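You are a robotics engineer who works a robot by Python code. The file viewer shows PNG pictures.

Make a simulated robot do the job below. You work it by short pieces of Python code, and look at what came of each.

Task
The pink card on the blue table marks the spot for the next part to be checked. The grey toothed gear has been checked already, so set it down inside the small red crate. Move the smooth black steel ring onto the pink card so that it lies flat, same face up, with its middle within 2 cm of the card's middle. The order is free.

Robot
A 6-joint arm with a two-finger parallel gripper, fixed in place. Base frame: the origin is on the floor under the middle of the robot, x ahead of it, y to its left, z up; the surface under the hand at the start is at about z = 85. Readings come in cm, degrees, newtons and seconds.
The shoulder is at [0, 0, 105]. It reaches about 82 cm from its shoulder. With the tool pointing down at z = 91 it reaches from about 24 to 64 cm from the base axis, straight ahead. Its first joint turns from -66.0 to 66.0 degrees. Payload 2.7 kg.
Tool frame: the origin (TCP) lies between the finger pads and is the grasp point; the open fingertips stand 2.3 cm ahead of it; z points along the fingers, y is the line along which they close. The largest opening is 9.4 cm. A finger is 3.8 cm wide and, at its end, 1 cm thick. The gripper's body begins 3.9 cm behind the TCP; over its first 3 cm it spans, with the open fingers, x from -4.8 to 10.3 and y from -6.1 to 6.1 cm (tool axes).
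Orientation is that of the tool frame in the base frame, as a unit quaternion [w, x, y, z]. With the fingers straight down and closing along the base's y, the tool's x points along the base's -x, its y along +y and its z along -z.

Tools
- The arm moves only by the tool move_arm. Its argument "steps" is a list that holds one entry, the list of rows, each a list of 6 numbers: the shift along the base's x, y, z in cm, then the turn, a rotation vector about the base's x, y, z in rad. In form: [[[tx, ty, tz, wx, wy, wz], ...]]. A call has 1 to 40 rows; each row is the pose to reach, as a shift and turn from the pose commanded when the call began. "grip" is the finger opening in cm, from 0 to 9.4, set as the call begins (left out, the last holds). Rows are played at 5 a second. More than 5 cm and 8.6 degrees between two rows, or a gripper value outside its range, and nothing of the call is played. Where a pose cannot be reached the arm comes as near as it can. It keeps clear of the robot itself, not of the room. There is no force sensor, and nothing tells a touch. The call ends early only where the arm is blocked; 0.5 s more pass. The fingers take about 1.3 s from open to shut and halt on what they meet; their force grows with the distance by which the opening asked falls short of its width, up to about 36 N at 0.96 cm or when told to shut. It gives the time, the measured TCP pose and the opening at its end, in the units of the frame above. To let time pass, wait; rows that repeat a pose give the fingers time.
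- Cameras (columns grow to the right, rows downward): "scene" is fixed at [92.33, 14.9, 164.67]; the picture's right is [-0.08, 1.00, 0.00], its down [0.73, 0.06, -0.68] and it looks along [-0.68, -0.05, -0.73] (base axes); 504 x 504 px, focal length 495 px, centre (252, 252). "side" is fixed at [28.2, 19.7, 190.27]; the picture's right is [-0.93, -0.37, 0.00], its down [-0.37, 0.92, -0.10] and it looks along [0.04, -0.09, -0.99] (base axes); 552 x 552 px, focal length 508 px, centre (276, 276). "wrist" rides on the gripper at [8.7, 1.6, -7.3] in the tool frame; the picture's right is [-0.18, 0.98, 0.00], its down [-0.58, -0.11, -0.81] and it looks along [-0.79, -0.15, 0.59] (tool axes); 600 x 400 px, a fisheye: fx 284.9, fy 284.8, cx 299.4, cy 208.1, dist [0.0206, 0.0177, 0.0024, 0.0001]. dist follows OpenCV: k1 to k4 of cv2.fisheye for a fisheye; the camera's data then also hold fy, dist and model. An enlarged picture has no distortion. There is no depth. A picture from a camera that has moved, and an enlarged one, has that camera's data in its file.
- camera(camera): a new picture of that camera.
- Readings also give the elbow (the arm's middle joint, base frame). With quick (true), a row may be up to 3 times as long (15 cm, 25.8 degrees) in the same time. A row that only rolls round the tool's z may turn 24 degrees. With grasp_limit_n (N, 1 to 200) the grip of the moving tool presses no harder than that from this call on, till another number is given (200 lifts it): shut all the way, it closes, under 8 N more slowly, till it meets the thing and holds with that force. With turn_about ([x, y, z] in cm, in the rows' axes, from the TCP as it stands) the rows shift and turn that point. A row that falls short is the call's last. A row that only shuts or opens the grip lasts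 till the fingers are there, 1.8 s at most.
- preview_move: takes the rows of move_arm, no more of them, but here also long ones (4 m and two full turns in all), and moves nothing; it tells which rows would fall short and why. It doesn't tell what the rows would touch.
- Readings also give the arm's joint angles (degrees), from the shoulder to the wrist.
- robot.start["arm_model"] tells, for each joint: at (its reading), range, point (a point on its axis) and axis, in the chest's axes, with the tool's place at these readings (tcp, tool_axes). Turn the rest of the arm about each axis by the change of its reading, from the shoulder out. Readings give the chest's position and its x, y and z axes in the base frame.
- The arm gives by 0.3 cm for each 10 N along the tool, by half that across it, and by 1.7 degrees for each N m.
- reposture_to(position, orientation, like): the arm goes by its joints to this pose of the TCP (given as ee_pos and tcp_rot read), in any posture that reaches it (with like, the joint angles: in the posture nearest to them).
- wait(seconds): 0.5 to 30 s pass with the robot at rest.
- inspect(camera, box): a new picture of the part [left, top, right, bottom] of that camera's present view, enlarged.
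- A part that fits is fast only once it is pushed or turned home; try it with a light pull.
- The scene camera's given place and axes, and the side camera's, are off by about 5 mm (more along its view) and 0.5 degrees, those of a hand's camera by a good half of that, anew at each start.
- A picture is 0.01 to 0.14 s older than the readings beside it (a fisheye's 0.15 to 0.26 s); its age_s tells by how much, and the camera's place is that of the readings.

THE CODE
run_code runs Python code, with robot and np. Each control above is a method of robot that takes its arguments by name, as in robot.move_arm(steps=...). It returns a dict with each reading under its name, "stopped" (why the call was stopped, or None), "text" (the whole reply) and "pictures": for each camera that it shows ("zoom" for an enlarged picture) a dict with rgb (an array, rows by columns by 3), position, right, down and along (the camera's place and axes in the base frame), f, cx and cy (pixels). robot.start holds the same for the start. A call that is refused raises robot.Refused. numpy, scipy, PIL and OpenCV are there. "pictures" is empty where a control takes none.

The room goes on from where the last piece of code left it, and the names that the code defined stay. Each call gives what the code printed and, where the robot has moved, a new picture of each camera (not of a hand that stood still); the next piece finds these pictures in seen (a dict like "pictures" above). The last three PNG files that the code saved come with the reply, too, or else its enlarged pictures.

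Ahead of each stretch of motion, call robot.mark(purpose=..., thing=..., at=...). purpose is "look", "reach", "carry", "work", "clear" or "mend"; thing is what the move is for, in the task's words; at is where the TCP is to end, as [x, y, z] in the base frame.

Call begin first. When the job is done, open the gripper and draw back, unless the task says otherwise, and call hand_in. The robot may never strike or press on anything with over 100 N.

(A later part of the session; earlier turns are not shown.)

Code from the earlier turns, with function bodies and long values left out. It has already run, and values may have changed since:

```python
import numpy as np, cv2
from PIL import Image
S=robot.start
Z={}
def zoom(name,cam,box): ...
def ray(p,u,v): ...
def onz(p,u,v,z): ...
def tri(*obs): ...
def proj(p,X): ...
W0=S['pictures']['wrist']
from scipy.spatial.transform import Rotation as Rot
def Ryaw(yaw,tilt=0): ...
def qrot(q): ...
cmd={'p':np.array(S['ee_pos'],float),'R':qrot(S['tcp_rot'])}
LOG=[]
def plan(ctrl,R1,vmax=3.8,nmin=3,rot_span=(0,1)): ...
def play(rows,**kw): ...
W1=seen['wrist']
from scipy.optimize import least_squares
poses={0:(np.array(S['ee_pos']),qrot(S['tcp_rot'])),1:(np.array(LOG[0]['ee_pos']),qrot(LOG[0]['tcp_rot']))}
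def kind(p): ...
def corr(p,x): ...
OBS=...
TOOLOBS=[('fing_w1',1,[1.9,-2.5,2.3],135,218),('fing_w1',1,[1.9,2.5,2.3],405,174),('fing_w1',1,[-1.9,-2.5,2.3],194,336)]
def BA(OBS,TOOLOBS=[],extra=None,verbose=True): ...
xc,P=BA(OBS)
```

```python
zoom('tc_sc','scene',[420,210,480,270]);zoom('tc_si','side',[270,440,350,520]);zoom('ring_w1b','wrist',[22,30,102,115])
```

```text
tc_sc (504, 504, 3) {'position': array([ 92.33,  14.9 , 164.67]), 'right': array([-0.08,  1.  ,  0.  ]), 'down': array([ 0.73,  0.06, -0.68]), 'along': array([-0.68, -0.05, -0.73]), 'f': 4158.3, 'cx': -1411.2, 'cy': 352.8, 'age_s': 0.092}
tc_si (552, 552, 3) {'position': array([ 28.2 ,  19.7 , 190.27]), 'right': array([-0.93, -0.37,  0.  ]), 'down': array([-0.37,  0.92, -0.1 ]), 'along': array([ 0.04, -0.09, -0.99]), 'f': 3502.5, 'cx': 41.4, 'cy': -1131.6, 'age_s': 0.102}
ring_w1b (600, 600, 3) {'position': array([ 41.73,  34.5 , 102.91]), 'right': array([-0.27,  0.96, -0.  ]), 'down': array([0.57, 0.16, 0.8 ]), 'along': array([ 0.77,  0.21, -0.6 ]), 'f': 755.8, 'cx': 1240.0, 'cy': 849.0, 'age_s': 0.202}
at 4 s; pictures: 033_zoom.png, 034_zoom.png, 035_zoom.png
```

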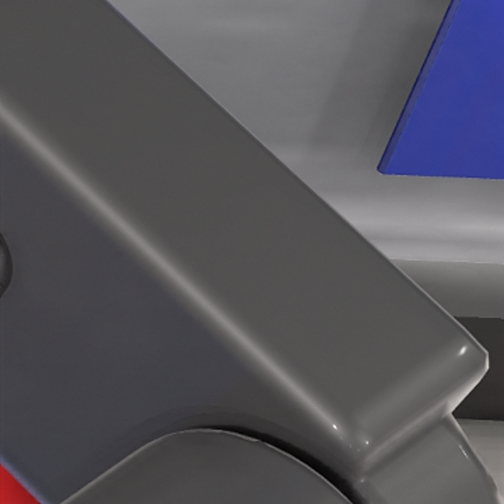

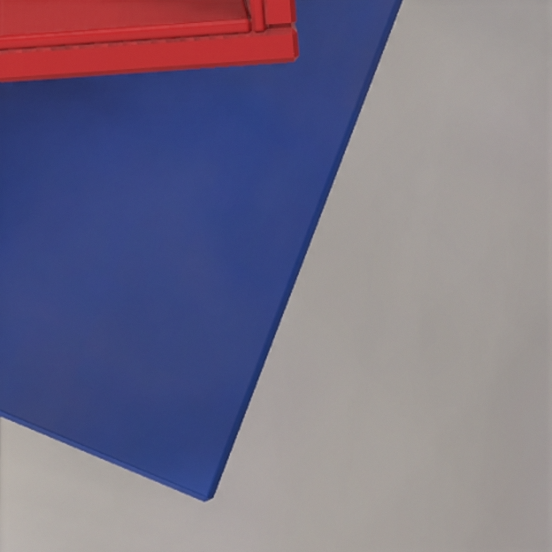

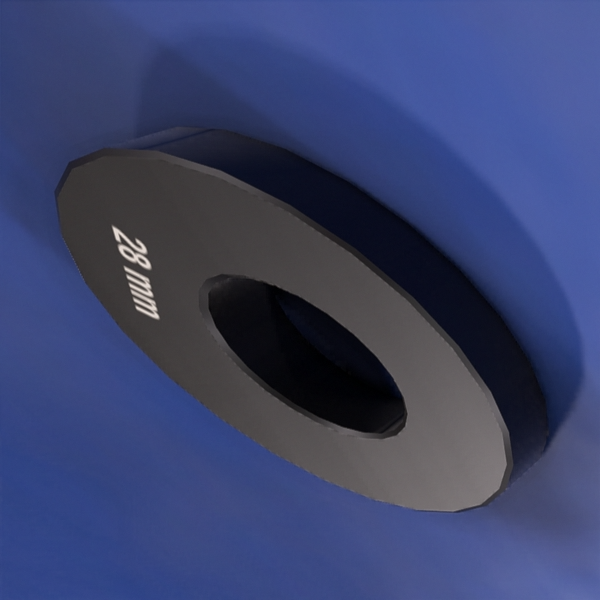

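```python
CIRC=[ # (centre var, z var, r var, pic, pts)
 ('R','Rt','Rr','ring_w1b',[(55,196),(69,163),(104,149),(160,152),(270,197),(350,248),(440,330),(508,432),(513,467),(489,502),(456,511),(405,507),(300,468),(200,403),(100,297)]),
 ('R','T','Rr','ring_w1b',[(214,128),(287,150),(353,186),(440,250),(510,330),(548,420)]),
 ('R','Rt','Rr','ring_sc',[(133,245),(371,245),(245,132),(260,352)]),
 ('R','T','Rr','ring_sc',[(260,377),(200,366),(310,365)]),
 ('R','Rt','Rr','ring_si',[(167,271),(275,166),(377,271),(272,376)]),
 ('G','Gd','Gr','gear_w1',[(111,335),(487,325),(290,146),(305,513)]),
 ('G','T','Gr','gear_w1',[(280,113),(345,116)]),
 ('G','Gh','Hr','gear_w1',[(206,385),(390,375),(300,288),(298,465)]),
 ('G','Gd','Hr','gear_w1',[(300,264)]),
 ('G','Gd','Gr','gear_sc',[(152,240),(357,260),(240,159),(268,342)]),
 ('G','Gh','Hr','gear_sc',[(210,230),(310,238),(255,191),(265,279)]),
 ('G','Gd','Gr','gear_si',[(184,275),(365,275),(277,184),(272,365)]),
 ('G','Gh','Hr','gear_si',[(223,277),(266,233),(266,320)]),
]
V0=dict(Rx=52.6,Ry=18,Gx=50.2,Gy=37.2,Rt=86.7,T=85,Rr=3.15,Gd=86,Gr=2.6,Gh=87,Hr=1.25)
OBS.pop('ring',None);OBS.pop('disc',None)
OBS['tc']=[('crate_sc',451,128.5),('tc_si',210,498)]
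def BA(OBS,TOOLOBS=[],extra=None,Tprior=None):
    names=list(OBS);vn=list(V0)
    X0=np.concatenate([tri(*[(Z[o[0]],o[1],o[2]) for o in OBS[n]])[0] for n in names])
    sig=np.array([.4,.4,.7,.4,.4,.4]*2+[.22,.22,.4,.25,.25,.25]);m=18+len(vn)
    def f(x):
        res=list(x[:18]/sig);V=dict(zip(vn,x[18:m]));P=dict(zip(names,x[m:].reshape(-1,3)));C={}
        def cc(n):
            if n not in C:C[n]=corr(Z[n],x)
            return C[n]
        for n in names:
            for o in OBS[n]:
                oo,d=ray(cc(o[0]),o[1],o[2]);res+=list(np.cross(P[n]-oo,d)/0.06)
        for n,i,t,u,v in TOOLOBS:
            oo,d=ray(cc(n),u,v);res+=list(np.cross(poses[i][0]+poses[i][1].apply(t)-oo,d)/0.12)
        for c,z,r,pic,pts in CIRC:
            for u,v in pts:
                X=onz(cc(pic),u,v,V[z]+(0.04 if z=='T' else -0.04));res.append((np.hypot(X[0]-V[c+'x'],X[1]-V[c+'y'])-V[r])/.07)
        for a in['c2','c3','c4']:res.append((P[a][2]-P['c1'][2])/.03)
        res.append((P['c1'][2]-0.1-V['T'])/.1);res.append((P['tc'][2]-V['T'])/.25)
        for a in['k2','k3','k4']:res.append((P[a][2]-P['k1'][2])/.05)
        for a,b in[('b1','b3'),('b3','b5'),('b2','b4'),('b4','b6')]:res.append((P[a][2]-P[b][2])/.03)
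        if Tprior:res.append((V['T']-Tprior[0])/Tprior[1])
        if extra:res+=extra(P,V)
        return np.array(res)
    s=least_squares(f,np.r_[np.zeros(18),list(V0.values()),X0],loss='soft_l1')
    cov=np.linalg.inv(s.jac.T@s.jac);sd=np.sqrt(np.diag(cov))
    P=dict(zip(names,s.x[m:].reshape(-1,3)));V=dict(zip(vn,s.x[18:m]))
    print('cost',s.cost,len(s.fun));print(s.x[:18].reshape(3,6))
    print({k:(round(float(v),2),round(float(e),2)) for (k,v),e in zip(V.items(),sd[18:m])})
    for n,e in zip(names,sd[m:].reshape(-1,3)):
        if n[0] not in 'bc':print(n,P[n],e)
    print('card',np.linalg.norm(P['c1']-P['c2']),np.linalg.norm(P['c3']-P['c2']),sum(P['c%d'%i] for i in(1,2,3,4))/4)
    return s.x[:18],P,V
TOOLOBS=[('fing_w1',1,[1.9,-2.57,2.3],135,218),('fing_w1',1,[1.9,2.57,2.3],405,174),('fing_w1',1,[-1.9,-2.57,2.3],194,336)]
xc,P,V=BA(OBS,TOOLOBS)
```

```text
cost 18.519194439440252 232
[[ 0.13  0.42  0.32  0.    0.36  0.59]
 [-0.05  0.09 -0.73 -0.12 -0.02 -0.21]
 [-0.    0.01 -0.05 -0.04 -0.23 -0.22]]
{'Rx': (52.73, 0.2), 'Ry': (18.09, 0.09), 'Gx': (50.29, 0.18), 'Gy': (37.33, 0.08), 'Rt': (86.32, 0.23), 'T': (84.76, 0.24), 'Rr': (3.18, 0.02), 'Gd': (85.93, 0.25), 'Gr': (2.68, 0.02), 'Gh': (86.72, 0.24), 'Hr': (1.29, 0.02)}
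hub [50.3  37.32 86.79] [0.18 0.09 0.25]
k1 [20.32 27.05 94.79] [0.16 0.1  0.24]
k2 [14.94 37.61 94.77] [0.15 0.14 0.25]
k3 [30.98 45.21 94.79] [0.15 0.09 0.25]
k4 [36.04 34.73 94.79] [0.16 0.09 0.24]
f2 [14.99 37.63 85.24] [0.16 0.11 0.31]
tc [ 9.76 52.53 84.57] [0.17 0.14 0.32]
card 12.799886689296661 7.675634261665459 [ 34.75 -21.24  84.94]
at 4 s; pictures: none, as the robot has not moved
```

```python
robot.mark(purpose='reach',thing='grey toothed gear',at=[50.3,37.3,88.5])
r=play(plan([[50.35,37.33,92.5],[50.35,37.33,88.5]],Ryaw(26),vmax=1.8))
poses[2]=(np.array(r['ee_pos']),qrot(r['tcp_rot']))
zoom('gear_w2','wrist',[205,70,395,260]);zoom('g_sc4','scene',[360,335,440,415])
```

```text
stopped None t 5.6 pos [50.23, 37.48, 88.51] cmd [50.35 37.33 88.5 ] rot err [-0.16  0.2  -0.12] grip 4.99 [-41.1, 71.2, 0.0, 36.2, 0.0, 72.9, 15.2]
gear_w2 (600, 600, 3) {'position': array([41.87, 35.21, 96.04]), 'right': array([-0.26,  0.96, -0.  ]), 'down': array([0.57, 0.16, 0.8 ]), 'along': array([ 0.78,  0.21, -0.6 ]), 'f': 802.8, 'cx': 297.8, 'cy': 441.5, 'age_s': 0.223}
g_sc4 (504, 504, 3) {'position': array([ 92.33,  14.9 , 164.67]), 'right': array([-0.08,  1.  ,  0.  ]), 'down': array([ 0.73,  0.06, -0.68]), 'along': array([-0.68, -0.05, -0.73]), 'f': 3118.7, 'cx': -680.4, 'cy': -522.9, 'age_s': 0.079}
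at 6 s; pictures: scene, wrist, side, 037_zoom.png, 038_zoom.png
```

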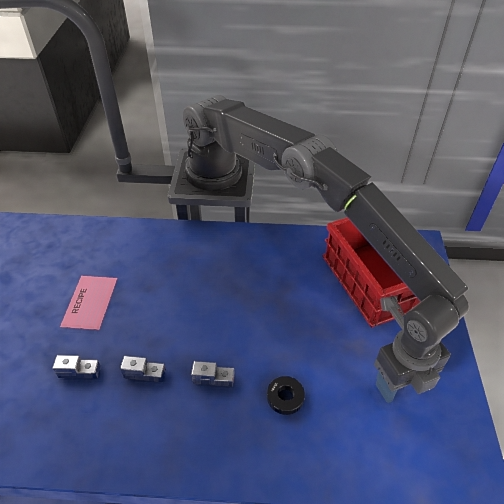

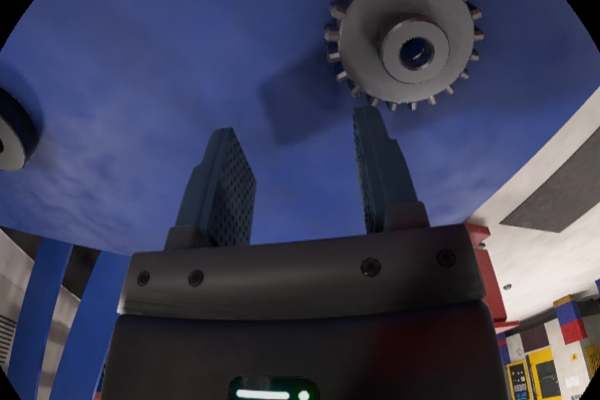

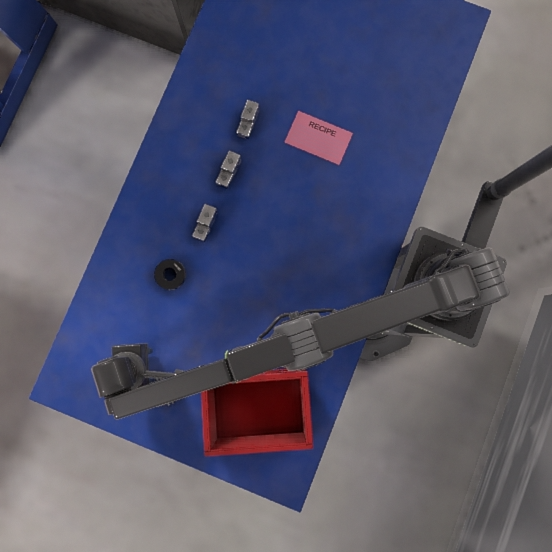

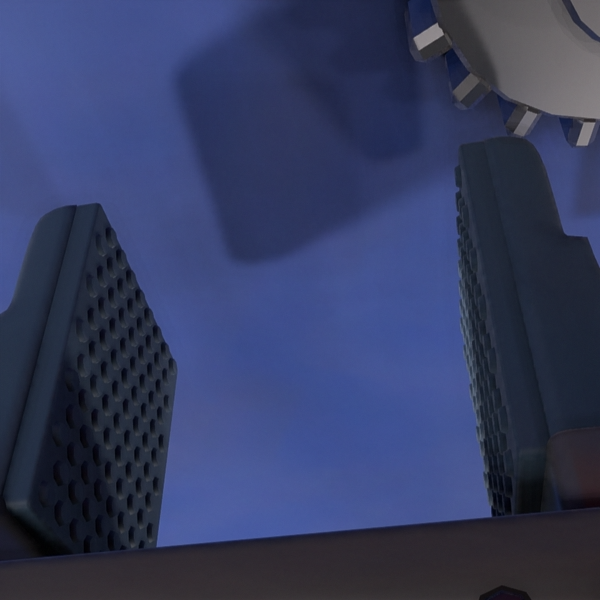

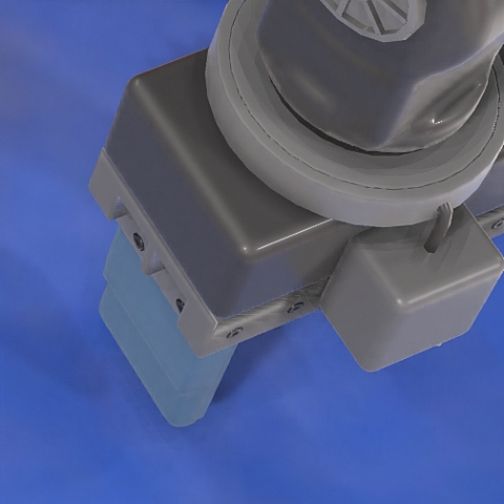

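```python
W2=seen['wrist']
zoom('gear_w2','wrist',[320,0,490,170]);zoom('g_si4','side',[100,335,220,455]);zoom('g_sc5','scene',[345,270,485,410])
for z in (86.5,86.8,87.1): print(onz(corr(W2,xc),414,51,z))
```

```text
gear_w2 (600, 600, 3) {'position': array([41.87, 35.21, 96.04]), 'right': array([-0.26,  0.96, -0.  ]), 'down': array([0.57, 0.16, 0.8 ]), 'along': array([ 0.78,  0.21, -0.6 ]), 'f': 658.6, 'cx': -39.5, 'cy': 688.7, 'age_s': 0.223}
g_si4 (552, 552, 3) {'position': array([ 28.2 ,  19.7 , 190.27]), 'right': array([-0.93, -0.37,  0.  ]), 'down': array([-0.37,  0.92, -0.1 ]), 'along': array([ 0.04, -0.09, -0.99]), 'f': 2335.0, 'cx': 809.6, 'cy': -271.4, 'age_s': 0.089}
g_sc5 (504, 504, 3) {'position': array([ 92.33,  14.9 , 164.67]), 'right': array([-0.08,  1.  ,  0.  ]), 'down': array([ 0.73,  0.06, -0.68]), 'along': array([-0.68, -0.05, -0.73]), 'f': 1782.1, 'cx': -334.8, 'cy': -64.8, 'age_s': 0.079}
[44.27 39.95 86.5 ]
[44.19 39.81 86.8 ]
[44.12 39.66 87.1 ]
at 6 s; pictures: 040_zoom.png, 041_zoom.png, 042_zoom.png
```

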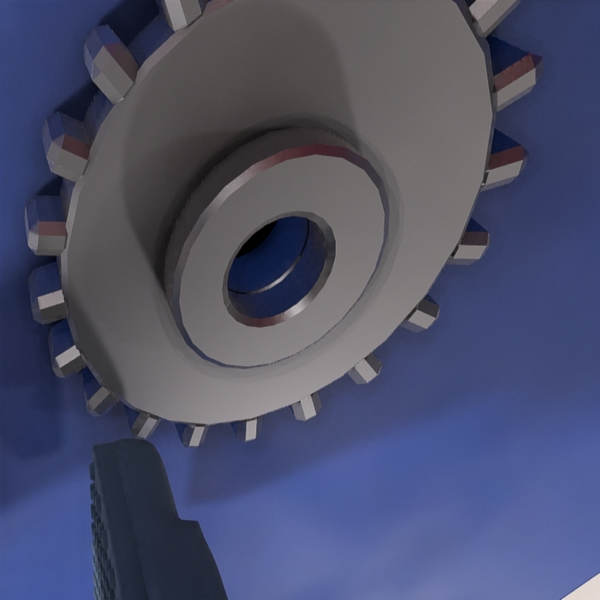

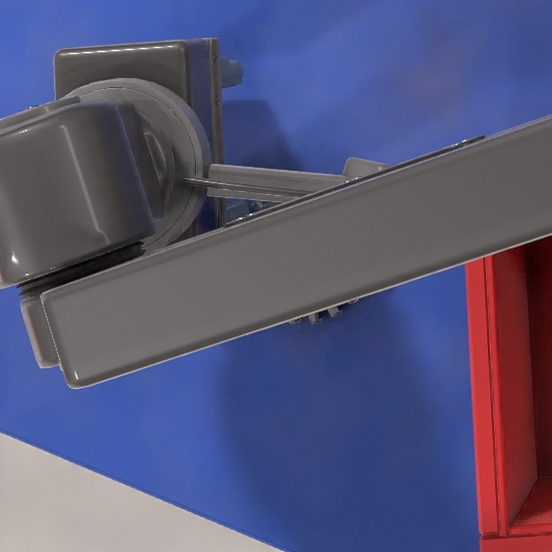

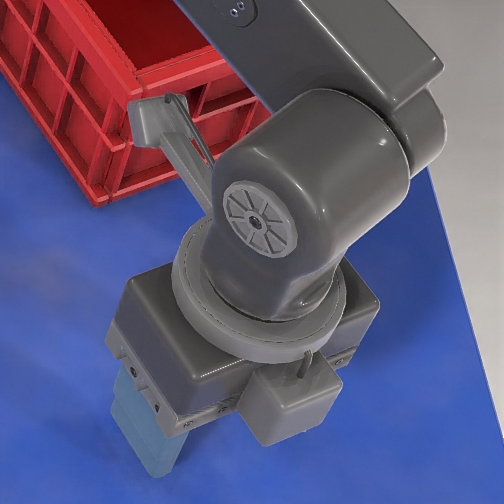

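```python
def fitcirc(p,pts,z):
    X=np.array([onz(p,u,v,z)[:2] for u,v in pts])
    s=least_squares(lambda c:np.hypot(*(X-c[:2]).T)-c[2],[*X.mean(0),2]);return s.x,np.abs(s.fun).max()
pz=corr(Z['gear_w2'],xc)
disc=[(62,262),(80,150),(160,22),(85,355),(135,408),(200,423),(300,398),(400,333),(470,225),(497,110),(487,30)]
hub=[(173,280),(205,205),(290,147),(350,153),(390,215),(372,285),(310,345),(240,368),(190,342)]
for dz in(-.3,0,.3):print(dz,fitcirc(pz,disc,V['Gd']+dz),fitcirc(pz,hub,V['Gh']+dz))
print(onz(pz,279,269,86.8))
w=robot.camera(camera='wrist')['pictures']['wrist']
print('change',np.abs(w['rgb'][:120,320:490].astype(float)-W2['rgb'][:120,320:490]).mean())
# draw tool-frame box round camera housing
def drawbox(name,pose,lo,hi,rotz=0,img=None,col=(0,255,0)):
    p=corr(Z[name],xc);im=np.ascontiguousarray(Z[name]['rgb'].copy()) if img is None else img
    C=[[x,y,z] for x in(lo[0],hi[0]) for y in(lo[1],hi[1]) for z in(lo[2],hi[2])]
    U=[proj(p,pose[0]+pose[1].apply(Rot.from_euler('z',rotz,degrees=True).apply(c))) for c in C]
    for i in range(8):
        for j in range(i):
            if bin(i^j).count('1')==1:cv2.line(im,tuple(map(int,U[i])),tuple(map(int,U[j])),col,1)
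    return im
ims=[]
for n,i in[('g_sc5',2),('g_si4',2)]:
    im=drawbox(n,poses[i],[8.0,-1.3,-9],[10.4,1.3,-6.2],10.5)
    im=drawbox(n,poses[i],[-2.7,-5,-9],[2.7,5,-3.9],0,im,(255,255,0));ims.append(cv2.resize(im,(700,700)))
Image.fromarray(np.hstack(ims)).save('box.png')
```

```text
-0.3 (array([44.25, 40.07,  2.77]), np.float64(0.10172645616175524)) (array([44.32, 40.11,  1.32]), np.float64(0.04070370234024301))
0 (array([44.18, 39.93,  2.69]), np.float64(0.0988043814648738)) (array([44.24, 39.96,  1.28]), np.float64(0.03943893327458192))
0.3 (array([44.11, 39.79,  2.61]), np.float64(0.09588230677439613)) (array([44.17, 39.81,  1.24]), np.float64(0.038174164206186356))
[44.21 39.95 86.8 ]
change 6.337892156862745
at 6 s; pictures: box.png
```

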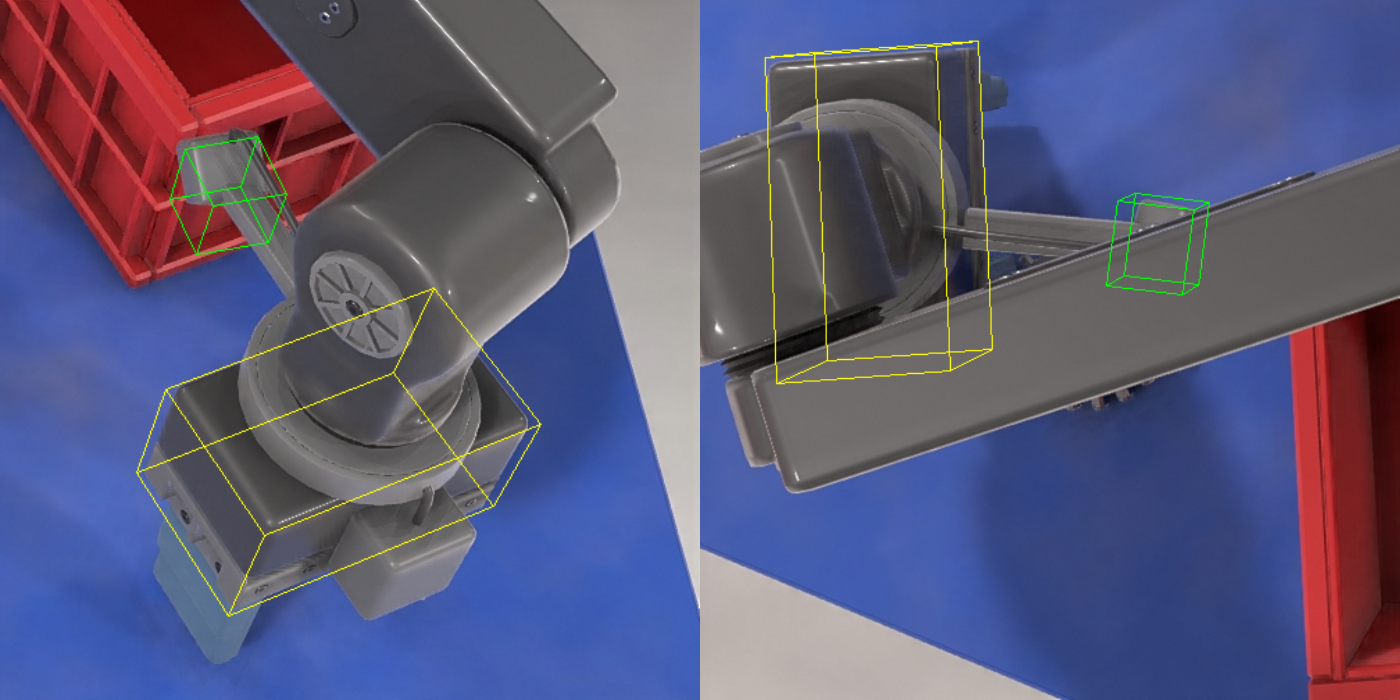

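```python
Image.fromarray(np.hstack([W2['rgb'][:150,300:500],w['rgb'][:150,300:500]])).resize((1200,450)).save('cmp.png')
rows=plan([[50.35,37.33,94.5],[46,39.2,94.5],[44.25,39.95,92.5]],Ryaw(75),vmax=2.5,rot_span=(0.08,1))
print(np.array(rows)+np.r_[cmd['p'],0,0,0]);print(robot.preview_move(steps=[rows])['text'])
```

```text
[[50.35 37.33 88.7  -0.    0.    0.  ]
 [50.32 37.34 89.27 -0.    0.    0.02]
 [50.23 37.38 90.12 -0.    0.    0.08]
 [49.98 37.49 91.15 -0.    0.    0.16]
 [49.47 37.71 92.23 -0.    0.    0.26]
 [48.63 38.07 93.13 -0.    0.    0.37]
 [47.55 38.54 93.62 -0.    0.    0.49]
 [46.43 39.01 93.67 -0.    0.    0.6 ]
 [45.48 39.42 93.4  -0.    0.    0.7 ]
 [44.79 39.72 93.   -0.    0.    0.78]
 [44.38 39.89 92.64 -0.    0.    0.84]
 [44.25 39.95 92.5  -0.    0.    0.86]]
every row is in reach
at 6 s; pictures: scene, wrist, side, cmp.png
```

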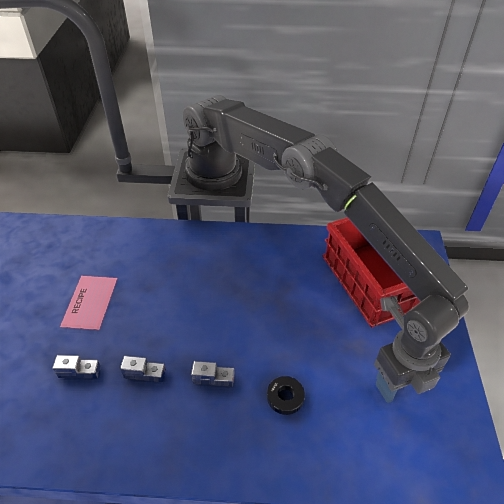

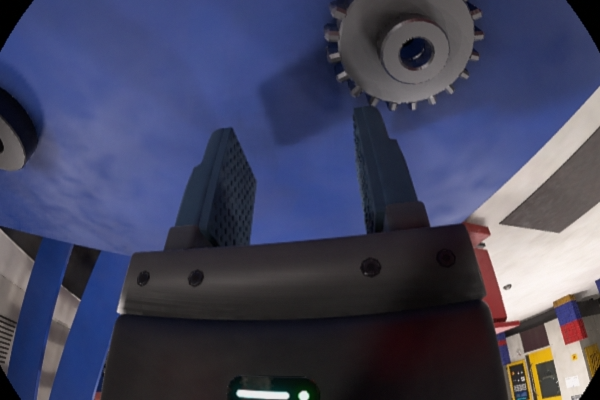

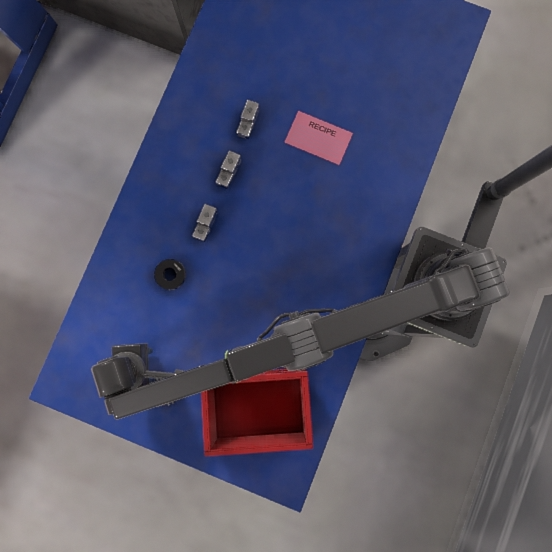

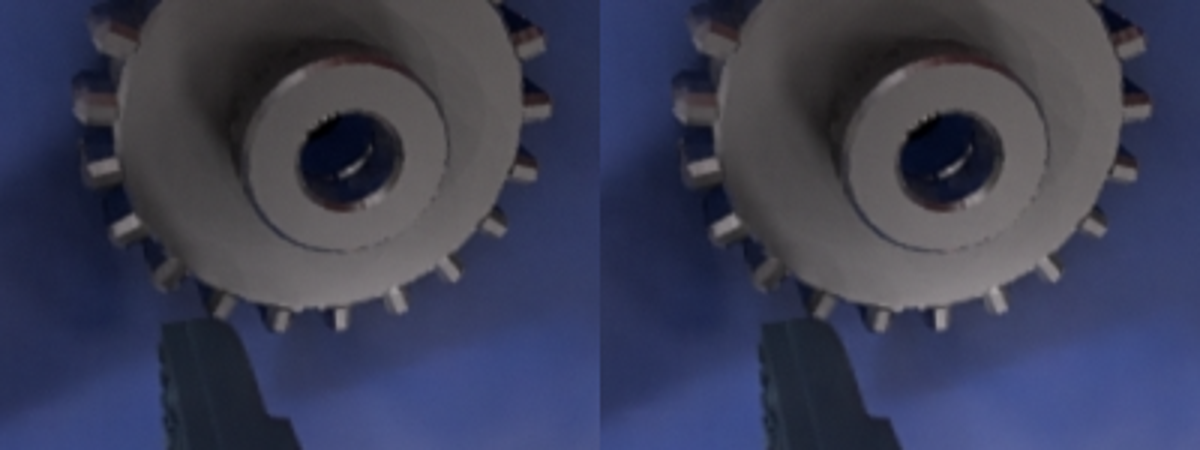

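```python
rows=plan([[50.35,37.33,93.5],[45.5,39.4,93.8],[44.27,39.9,91.5]],Ryaw(75),vmax=2.5,rot_span=(0.08,1))
robot.mark(purpose='mend',thing='grey toothed gear',at=[44.27,39.9,91.5])
r=play(rows)
poses[3]=(np.array(r['ee_pos']),qrot(r['tcp_rot']))
zoom('gear_w3','wrist',[220,40,390,210]);zoom('g_sc6','scene',[345,270,485,410])
```

```text
stopped None t 8.4 pos [44.2, 39.89, 91.62] cmd [44.27 39.9  91.5 ] rot err [-0.39  0.13  0.46] grip 4.99 [-46.7, 59.2, 0.0, 54.4, -0.1, 66.6, -28.6]
gear_w3 (600, 600, 3) {'position': array([40.64, 31.85, 99.01]), 'right': array([-0.9 ,  0.43,  0.  ]), 'down': array([0.25, 0.54, 0.8 ]), 'along': array([ 0.34,  0.73, -0.6 ]), 'f': 865.9, 'cx': 278.9, 'cy': 594.0, 'age_s': 0.212}
g_sc6 (504, 504, 3) {'position': array([ 92.33,  14.9 , 164.67]), 'right': array([-0.08,  1.  ,  0.  ]), 'down': array([ 0.73,  0.06, -0.68]), 'along': array([-0.68, -0.05, -0.73]), 'f': 1782.1, 'cx': -334.8, 'cy': -64.8, 'age_s': 0.102}
at 8 s; pictures: scene, wrist, side, 047_zoom.png, 048_zoom.png
```

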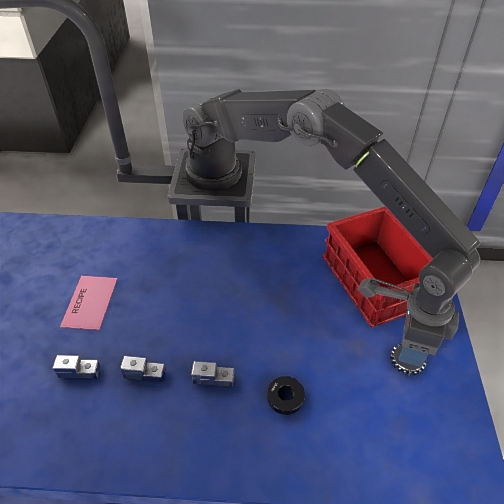

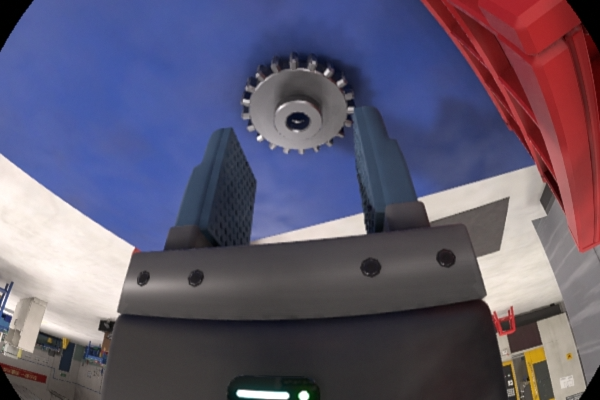

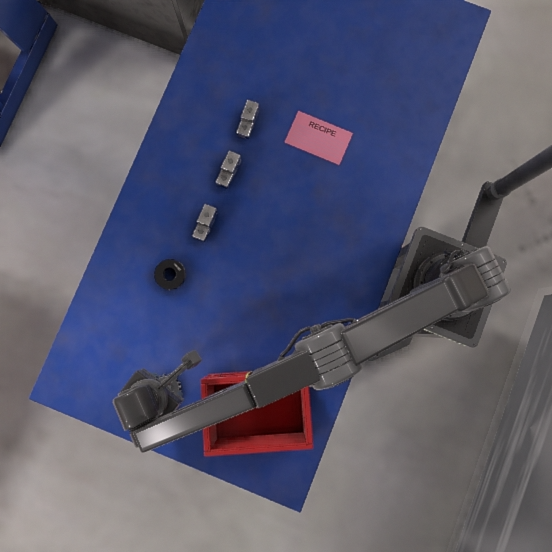

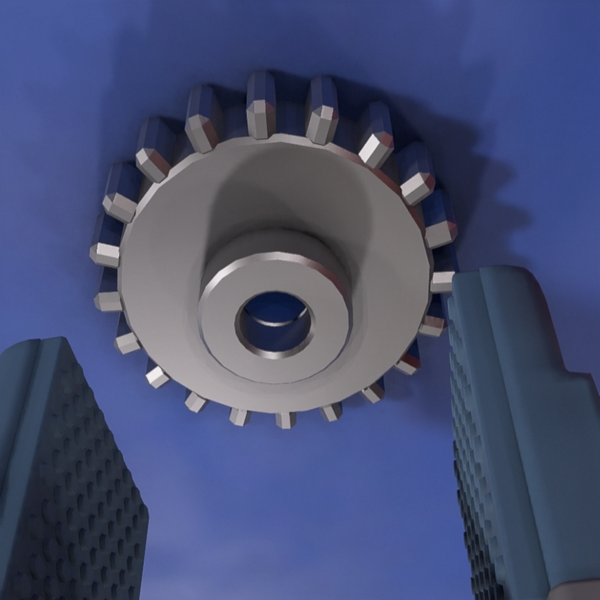

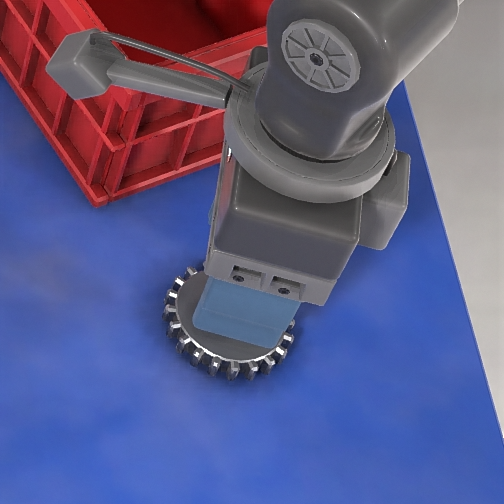

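```python
V0.update(Nx=44.2,Ny=39.95)
CIRC+=[('N','Gd','Gr','gear_w2',disc[:2]+disc[3:9]),('N','Gh','Hr','gear_w2',hub),
 ('N','Gd','Gr','gear_w3',[(118,280),(433,275),(280,133),(280,413),(160,370),(398,362),(150,183),(400,188)]),
 ('N','Gh','Hr','gear_w3',[(198,315),(353,312),(275,251),(275,383)]),
 ('N','Gd','Hr','gear_w3',[(277,228)]),
 ('N','T','Gr','gear_w3',[(232,105),(290,101)])]
OBS['hub2']=[('gear_w2',279,269),('gear_w3',275,324)]
xc,P,V=BA(OBS,TOOLOBS)
W3=seen['wrist']
zoom('crate_w3','wrist',[400,0,600,260]);zoom('g_si5','side',[105,330,225,450])
```

```text
cost 29.82976411900708 270
[[ 0.25  0.84  0.27 -0.02  0.38  0.48]
 [-0.23  0.07 -0.51 -0.2  -0.09 -0.27]
 [ 0.14 -0.02  0.42  0.15 -0.1  -0.18]]
{'Rx': (53.02, 0.07), 'Ry': (18.33, 0.08), 'Gx': (50.56, 0.06), 'Gy': (37.59, 0.06), 'Rt': (85.93, 0.17), 'T': (84.37, 0.18), 'Rr': (3.18, 0.02), 'Gd': (85.59, 0.19), 'Gr': (2.69, 0.02), 'Gh': (86.38, 0.19), 'Hr': (1.29, 0.02), 'Nx': (44.53, 0.06), 'Ny': (40.25, 0.06)}
hub [50.56 37.57 86.45] [0.08 0.07 0.2 ]
k1 [20.55 27.25 94.47] [0.1  0.09 0.19]
k2 [15.15 37.82 94.45] [0.11 0.13 0.2 ]
k3 [31.2  45.44 94.47] [0.09 0.08 0.2 ]
k4 [36.3  34.95 94.48] [0.07 0.07 0.19]
f2 [15.2  37.85 84.89] [0.1  0.1  0.25]
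tc [ 9.94 52.77 84.23] [0.13 0.13 0.26]
hub2 [44.46 40.09 86.68] [0.2  0.42 0.73]
card 12.809843272159574 7.677865508026809 [ 35.06 -21.08  84.52]
crate_w3 (600, 600, 3) {'position': array([40.64, 31.85, 99.01]), 'right': array([-0.9 ,  0.43,  0.  ]), 'down': array([0.25, 0.54, 0.8 ]), 'along': array([ 0.34,  0.73, -0.6 ]), 'f': 247.4, 'cx': 69.2, 'cy': 530.4, 'age_s': 0.212}
g_si5 (552, 552, 3) {'position': array([ 28.2 ,  19.7 , 190.27]), 'right': array([-0.93, -0.37,  0.  ]), 'down': array([-0.37,  0.92, -0.1 ]), 'along': array([ 0.04, -0.09, -0.99]), 'f': 2335.0, 'cx': 786.6, 'cy': -248.4, 'age_s': 0.079}
at 8 s; pictures: 050_zoom.png, 051_zoom.png
```

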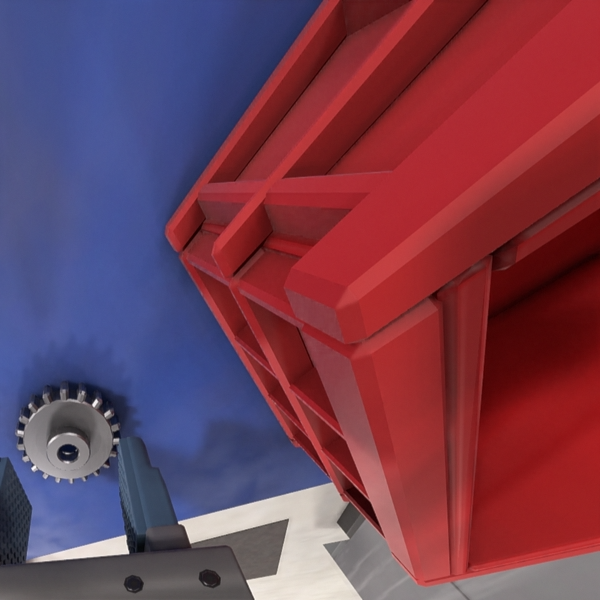

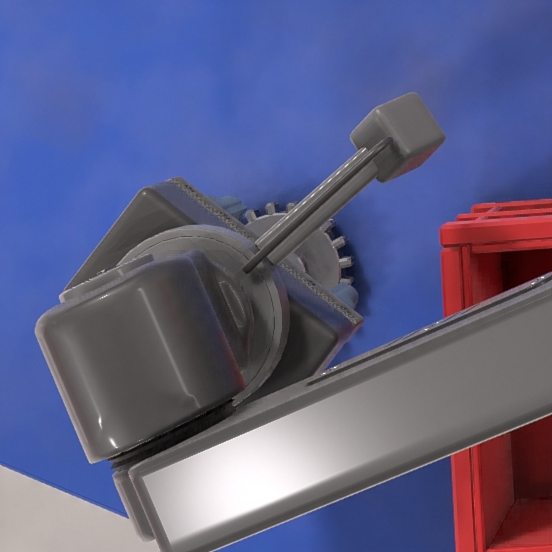

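```python
def crop(p,box,k):
    return cv2.resize(p['rgb'][box[1]:box[3],box[0]:box[2]],None,fx=k,fy=k,interpolation=cv2.INTER_CUBIC)
a=np.hstack([crop(W0,(160,115,220,175),8),crop(W0,(385,80,445,140),8)])
b=np.hstack([crop(W3,(200,105,260,165),8),crop(W3,(335,85,395,145),8)])
Image.fromarray(np.clip(np.vstack([a,b])*1.6,0,255).astype(np.uint8)).save('tips.png')
ims=[]
for n,i,g in[('g_sc',0,9.4),('g_sc6',3,4.99),('g_sc4',2,4.99)]:
    im=drawbox(n,poses[i],[-1.9,-g/2-1,0],[1.9,-g/2,2.3])
    im=drawbox(n,poses[i],[-1.9,g/2,0],[1.9,g/2+1,2.3],0,im,(255,255,0));ims.append(im)
Image.fromarray(np.hstack(ims)).save('box.png')
```

```text
at 8 s; pictures: tips.png, box.png
```

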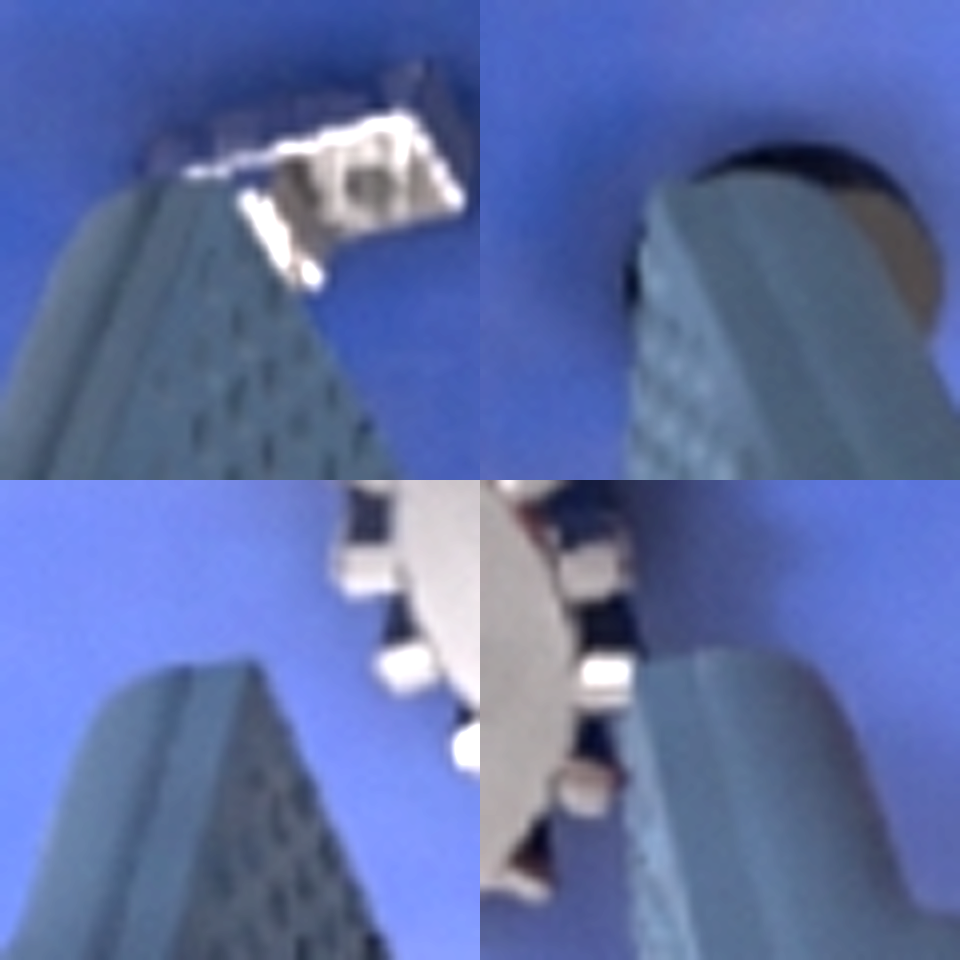

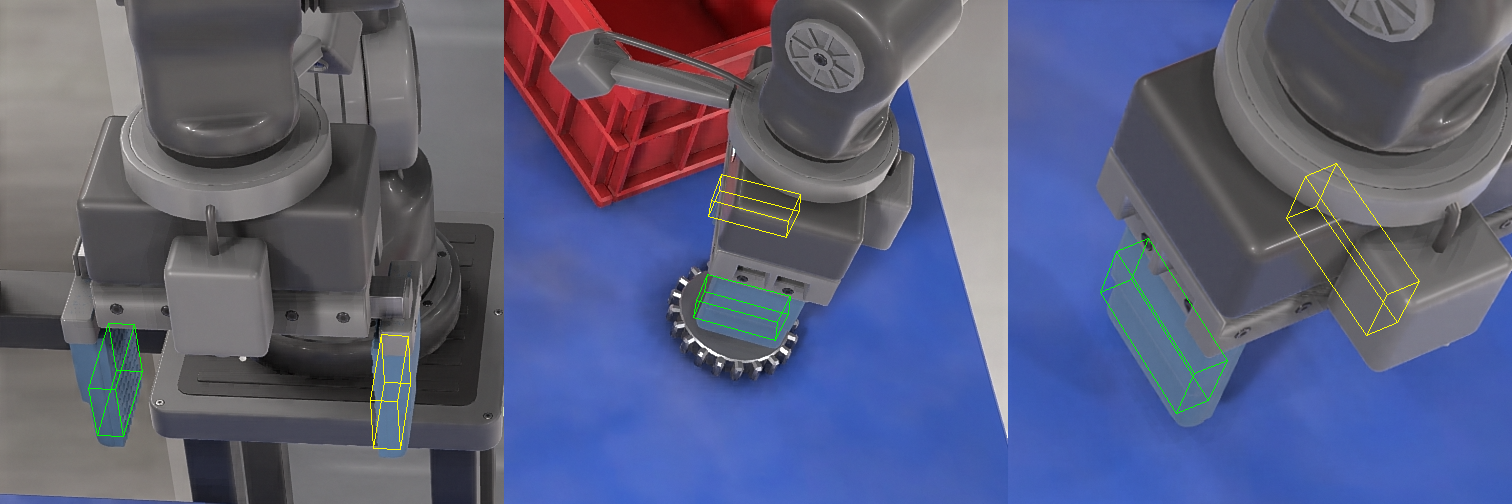

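```python
Z['W0']=W0;Z['W3']=W3
WP=[W0['position'],W1['position'],W2['position'],W3['position']]
# wrist camera in the tool frame, averaged
def camtool(p,pose):
    Ri=pose[1].inv();return Ri.apply(p['position']-pose[0]),Ri.as_matrix()@np.array([p['right'],p['down'],p['along']]).T
for i,p in enumerate([W0,W1,W2,W3]):print(camtool(p,poses[i])[0],camtool(p,poses[i])[1][:,2])
def widx(p): return int(np.argmin([np.linalg.norm(p['position']-q) for q in WP]))
def corr2(p,x,D):
    q=corr(p,x)
    if kind(p)==2:
        i=widx(p);dR=Rot.from_rotvec(np.radians(D[i,3:]));c=poses[i][0]
        q['position']=c+D[i,:3]+dR.apply(q['position']-c)
        for k in('right','down','along'):q[k]=dR.apply(q[k])
    return q
TOOLOBS=[('W0',0,[1.9,-4.75,2.3],187.5,137.2,.04),('W0',0,[1.9,4.75,2.3],406.9,102.9,.04),
 ('fing_w1',1,[1.9,-2.545,2.3],135,218,.04),('fing_w1',1,[1.9,2.545,2.3],405,174,.04),('fing_w1',1,[-1.9,-2.545,2.3],194,336,.08),
 ('g_sc',0,[-1.85,-5.2,2.27],112,446,.1),('g_sc',0,[-1.85,5.2,2.27],393,457,.1),
 ('g_sc6',3,[0,-3.45,2.25],237,339,.1),('g_sc4',2,[-1.85,-3.3,2.25],180,426,.1)]
def BA(Tprior=None,extra=None):
    names=list(OBS);vn=list(V0);nP=len(poses)
    X0=np.concatenate([tri(*[(Z[o[0]],o[1],o[2]) for o in OBS[n]])[0] for n in names])
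    sig=np.array([.4,.4,.7,.4,.4,.4]*2+[.22,.22,.4,.25,.25,.25]+[.08,.08,.08,.2,.2,.2]*nP+[.08,.06,.05]);a=len(sig);m=a+len(vn)
    def f(x):
        res=list(x[:a]/sig);D=x[18:a-3].reshape(-1,6);fo=x[a-3:a];V=dict(zip(vn,x[a:m]));P=dict(zip(names,x[m:].reshape(-1,3)));C={}
        def cc(n):
            if n not in C:C[n]=corr2(Z[n],x,D)
            return C[n]
        for n in names:
            for o in OBS[n]:
                oo,d=ray(cc(o[0]),o[1],o[2]);res+=list(np.cross(P[n]-oo,d)/0.06)
        for n,i,t,u,v,sg in TOOLOBS:
            t=np.array(t)+(fo*np.sign(t) if kind(Z[n])==2 else 0)
            X=poses[i][0]+D[i,:3]+Rot.from_rotvec(np.radians(D[i,3:])).apply(poses[i][1].apply(t))
            oo,d=ray(cc(n),u,v);res+=list(np.cross(X-oo,d)/sg)
        for c,z,r,pic,pts in CIRC:
            for u,v in pts:
                X=onz(cc(pic),u,v,V[z]+(0.04 if z=='T' else -0.04));res.append((np.hypot(X[0]-V[c+'x'],X[1]-V[c+'y'])-V[r])/.07)
        for k in['c2','c3','c4']:res.append((P[k][2]-P['c1'][2])/.03)
        res.append((P['c1'][2]-0.1-V['T'])/.1);res.append((P['tc'][2]-V['T'])/.25)
        for k in['k2','k3','k4']:res.append((P[k][2]-P['k1'][2])/.05)
        for k,b in[('b1','b3'),('b3','b5'),('b2','b4'),('b4','b6')]:res.append((P[k][2]-P[b][2])/.03)
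        if Tprior:res.append((V['T']-Tprior[0])/Tprior[1])
        if extra:res+=extra(P,V)
        return np.array(res)
    s=least_squares(f,np.r_[np.zeros(a),list(V0.values()),X0],loss='soft_l1',max_nfev=25)
    cov=np.linalg.inv(s.jac.T@s.jac);sd=np.sqrt(np.diag(cov))
    P=dict(zip(names,s.x[m:].reshape(-1,3)));V=dict(zip(vn,s.x[a:m]))
    print('cost',s.cost,len(s.fun));print(s.x[:a-3].reshape(-1,6),s.x[a-3:a])
    print({k:(round(float(v),2),round(float(e),2)) for (k,v),e in zip(V.items(),sd[a:m])})
    for n,e in zip(names,sd[m:].reshape(-1,3)):
        if n[0] not in 'bc':print(n,P[n],e)
    print('card',np.linalg.norm(P['c1']-P['c2']),np.linalg.norm(P['c3']-P['c2']),sum(P['c%d'%i] for i in(1,2,3,4))/4)
    return s.x[:18],P,V
OBS.pop('hub2')
OBS['k4'].append(('crate_w3',492,262));OBS['k3'].append(('crate_w3',468,566))
xc,P,V=BA()
```

```text
[ 8.57  1.61 -7.48] [-0.79 -0.15  0.59]
[ 8.46  1.66 -7.38] [-0.79 -0.15  0.59]
[ 8.55  1.6  -7.49] [-0.79 -0.15  0.59]
[ 8.73  1.43 -7.33] [-0.79 -0.15  0.59]
cost 31.168392399903766 315
[[ 0.08  0.42  0.53 -0.09  0.41  0.54]
 [-0.   -0.01 -0.42 -0.18 -0.12 -0.21]
 [ 0.02  0.03  0.11  0.02 -0.2  -0.06]
 [ 0.01  0.   -0.09 -0.06 -0.06  0.11]
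 [-0.01 -0.04  0.07 -0.11 -0.05 -0.  ]
 [ 0.1  -0.01  0.03 -0.   -0.01 -0.04]
 [-0.11  0.08 -0.01 -0.1   0.12 -0.04]] [-0.11  0.03 -0.02]
{'Rx': (52.8, 0.09), 'Ry': (18.13, 0.08), 'Gx': (50.37, 0.09), 'Gy': (37.33, 0.08), 'Rt': (86.3, 0.13), 'T': (84.74, 0.13), 'Rr': (3.17, 0.02), 'Gd': (85.94, 0.12), 'Gr': (2.68, 0.02), 'Gh': (86.74, 0.12), 'Hr': (1.28, 0.02), 'Nx': (44.44, 0.12), 'Ny': (40.02, 0.09)}
hub [50.37 37.32 86.77] [0.1  0.08 0.14]
k1 [20.45 27.06 94.71] [0.14 0.11 0.12]
k2 [15.08 37.6  94.69] [0.14 0.15 0.13]
k3 [31.08 45.19 94.72] [0.11 0.11 0.12]
k4 [36.14 34.7  94.71] [0.1  0.08 0.12]
f2 [15.14 37.63 85.19] [0.15 0.13 0.21]
tc [ 9.92 52.5  84.53] [0.18 0.17 0.23]
card 12.757292305923553 7.646497446903335 [ 34.88 -21.09  84.87]
at 8 s; pictures: none, as the robot has not moved
```

```python
robot.mark(purpose='reach',thing='grey toothed gear',at=[44.45,40.0,88.35])
r=play(plan([[44.5,40.0,90.3],[44.5,40.0,88.33]],Ryaw(75),vmax=1.2))
poses[4]=(np.array(r['ee_pos']),qrot(r['tcp_rot']));W4=r['pictures']['wrist'];WP.append(W4['position'])
zoom('gear_w4','wrist',[205,70,395,260]);zoom('g_sc7','scene',[375,320,445,390])
```

```text
stopped None t 9.4 pos [44.38, 39.96, 88.51] cmd [44.5  40.   88.33] rot err [-0.23  0.11  0.46] grip 4.99 [-46.7, 62.4, 0.0, 53.9, -0.1, 63.9, -28.6]
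Traceback (most recent call last):
  File "code22", line 4, in <module>
    poses[4]=(np.array(r['ee_pos']),qrot(r['tcp_rot']));W4=r['pictures']['wrist'];WP.append(W4['position'])
                                                           ~~~~~~~~~~~~~^^^^^^^^^
KeyError: 'wrist'
at 9 s; pictures: scene, wrist, side
```

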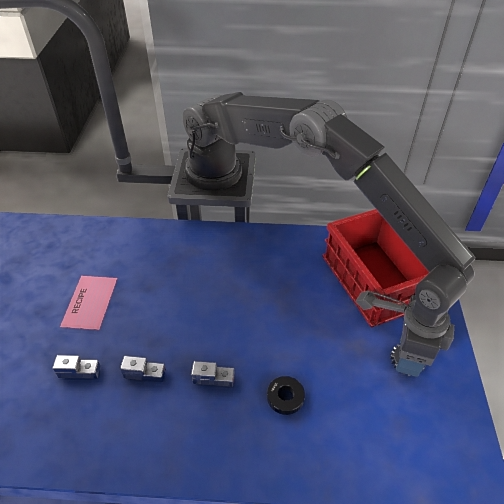

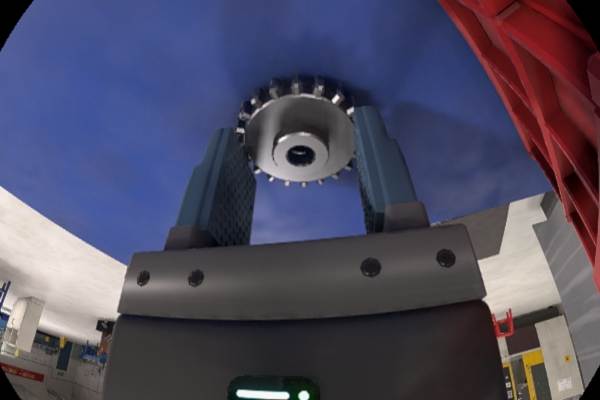

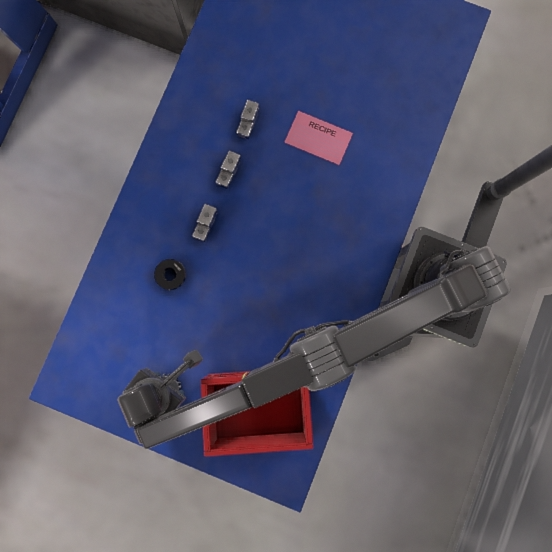

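```python
W4=seen['wrist'];WP.append(W4['position'])
zoom('gear_w4','wrist',[215,55,385,225]);zoom('g_sc7','scene',[375,320,445,390])
```

```text
gear_w4 (600, 600, 3) {'position': array([40.72, 32.09, 95.97]), 'right': array([-0.9 ,  0.43,  0.  ]), 'down': array([0.25, 0.54, 0.81]), 'along': array([ 0.34,  0.73, -0.59]), 'f': 887.6, 'cx': 297.6, 'cy': 543.1, 'age_s': 0.225}
g_sc7 (504, 504, 3) {'position': array([ 92.33,  14.9 , 164.67]), 'right': array([-0.08,  1.  ,  0.  ]), 'down': array([ 0.73,  0.06, -0.68]), 'along': array([-0.68, -0.05, -0.73]), 'f': 3564.3, 'cx': -885.6, 'cy': -489.6, 'age_s': 0.082}
at 9 s; pictures: 054_zoom.png, 055_zoom.png
```

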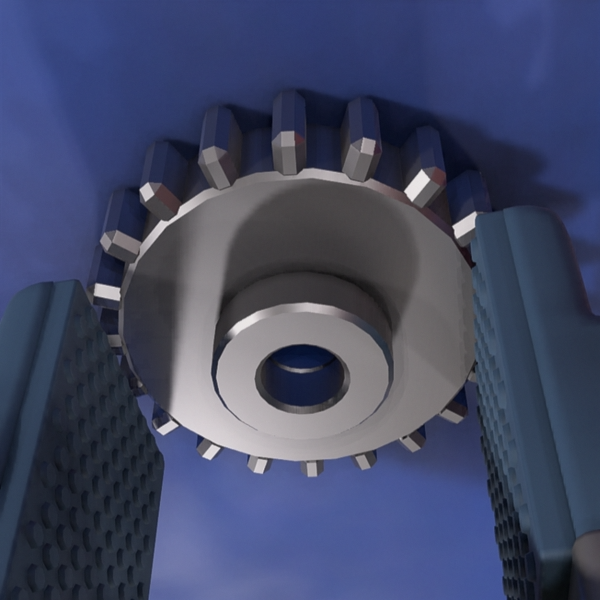

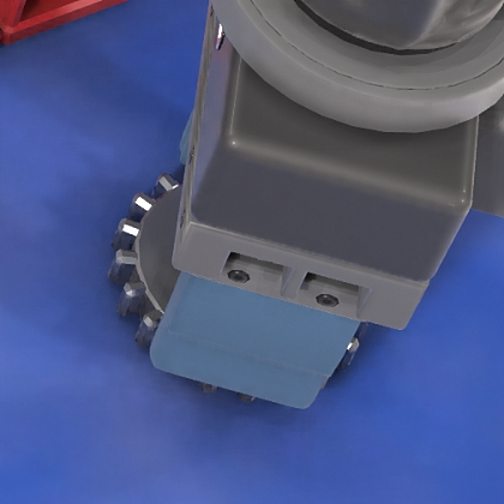

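```python
pz=corr(Z['gear_w4'],xc)
disc4=[(120,310),(140,245),(185,200),(255,172),(320,168),(395,187),(455,232),(185,432),(240,454),(300,461),(370,449),(430,420)]
hub4=[(215,370),(235,322),(300,302),(360,315),(391,360),(372,412),(305,440),(240,418)]
for dz in(-.3,-.15,0,.15,.3):print(round(V['Gd']+dz,2),fitcirc(pz,disc4,V['Gd']+dz),fitcirc(pz,hub4,V['Gh']+dz))
for z in(85.8,86,86.2,86.4):
    a,b,c=onz(pz,78,279,z),onz(pz,477,214,z),onz(pz,164,460,z);print(z,np.linalg.norm(a-b),np.linalg.norm(a-c),(b+c)/2)
```

```text
85.64 (array([44.5 , 40.19,  2.72]), np.float64(0.058862926169631624)) (array([44.47, 40.19,  1.3 ]), np.float64(0.05235119603715077))
85.79 (array([44.44, 40.07,  2.68]), np.float64(0.0580047195455049)) (array([44.41, 40.06,  1.28]), np.float64(0.05152410132000962))
85.94 (array([44.39, 39.95,  2.65]), np.float64(0.05714651289767625)) (array([44.35, 39.93,  1.26]), np.float64(0.050697006602290706))
86.09 (array([44.33, 39.84,  2.61]), np.float64(0.05628830625954473)) (array([44.3 , 39.81,  1.24]), np.float64(0.04986991189300305))
86.24 (array([44.28, 39.72,  2.57]), np.float64(0.05543009961720591)) (array([44.24, 39.68,  1.22]), np.float64(0.049042817181479625))
85.8 5.400552401482271 3.779587017147713 [44.61 40.32 85.8 ]
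86 5.293928317645748 3.7049659463711055 [44.54 40.15 86.  ]
86.2 5.187304233809232 3.630344875594503 [44.46 39.99 86.2 ]
86.4 5.080680149972714 3.555723804817903 [44.38 39.83 86.4 ]
at 9 s; pictures: none, as the robot has not moved
```

```python
robot.mark(purpose='reach',thing='grey toothed gear',at=[44.45,40.0,88.15])
r=play([[0,0,-0.33,0,0,0]])
r=play([[0,0,0,0,0,0]],grip=0)
zoom('gear_w5','wrist',[215,55,385,225])
```

```text
stopped None t 9.9 pos [44.47, 40.06, 88.45] cmd [44.5 40.  88. ] rot err [-0.16  0.02  0.46] grip 4.99 [-46.7, 62.6, 0.0, 53.6, 0.0, 63.9, -28.8]
stopped None t 11.1 pos [44.49, 40.06, 88.45] cmd [44.5 40.  88. ] rot err [0.09 0.07 0.3 ] grip 2.46 [-46.6, 62.5, 0.0, 53.7, 0.0, 63.8, -28.7]
gear_w5 (600, 600, 3) {'position': array([40.79, 32.12, 95.97]), 'right': array([-0.9 ,  0.43, -0.  ]), 'down': array([0.25, 0.54, 0.81]), 'along': array([ 0.35,  0.73, -0.59]), 'f': 887.6, 'cx': 297.6, 'cy': 543.1, 'age_s': 0.219}
at 11 s; pictures: scene, wrist, side, 058_zoom.png
```

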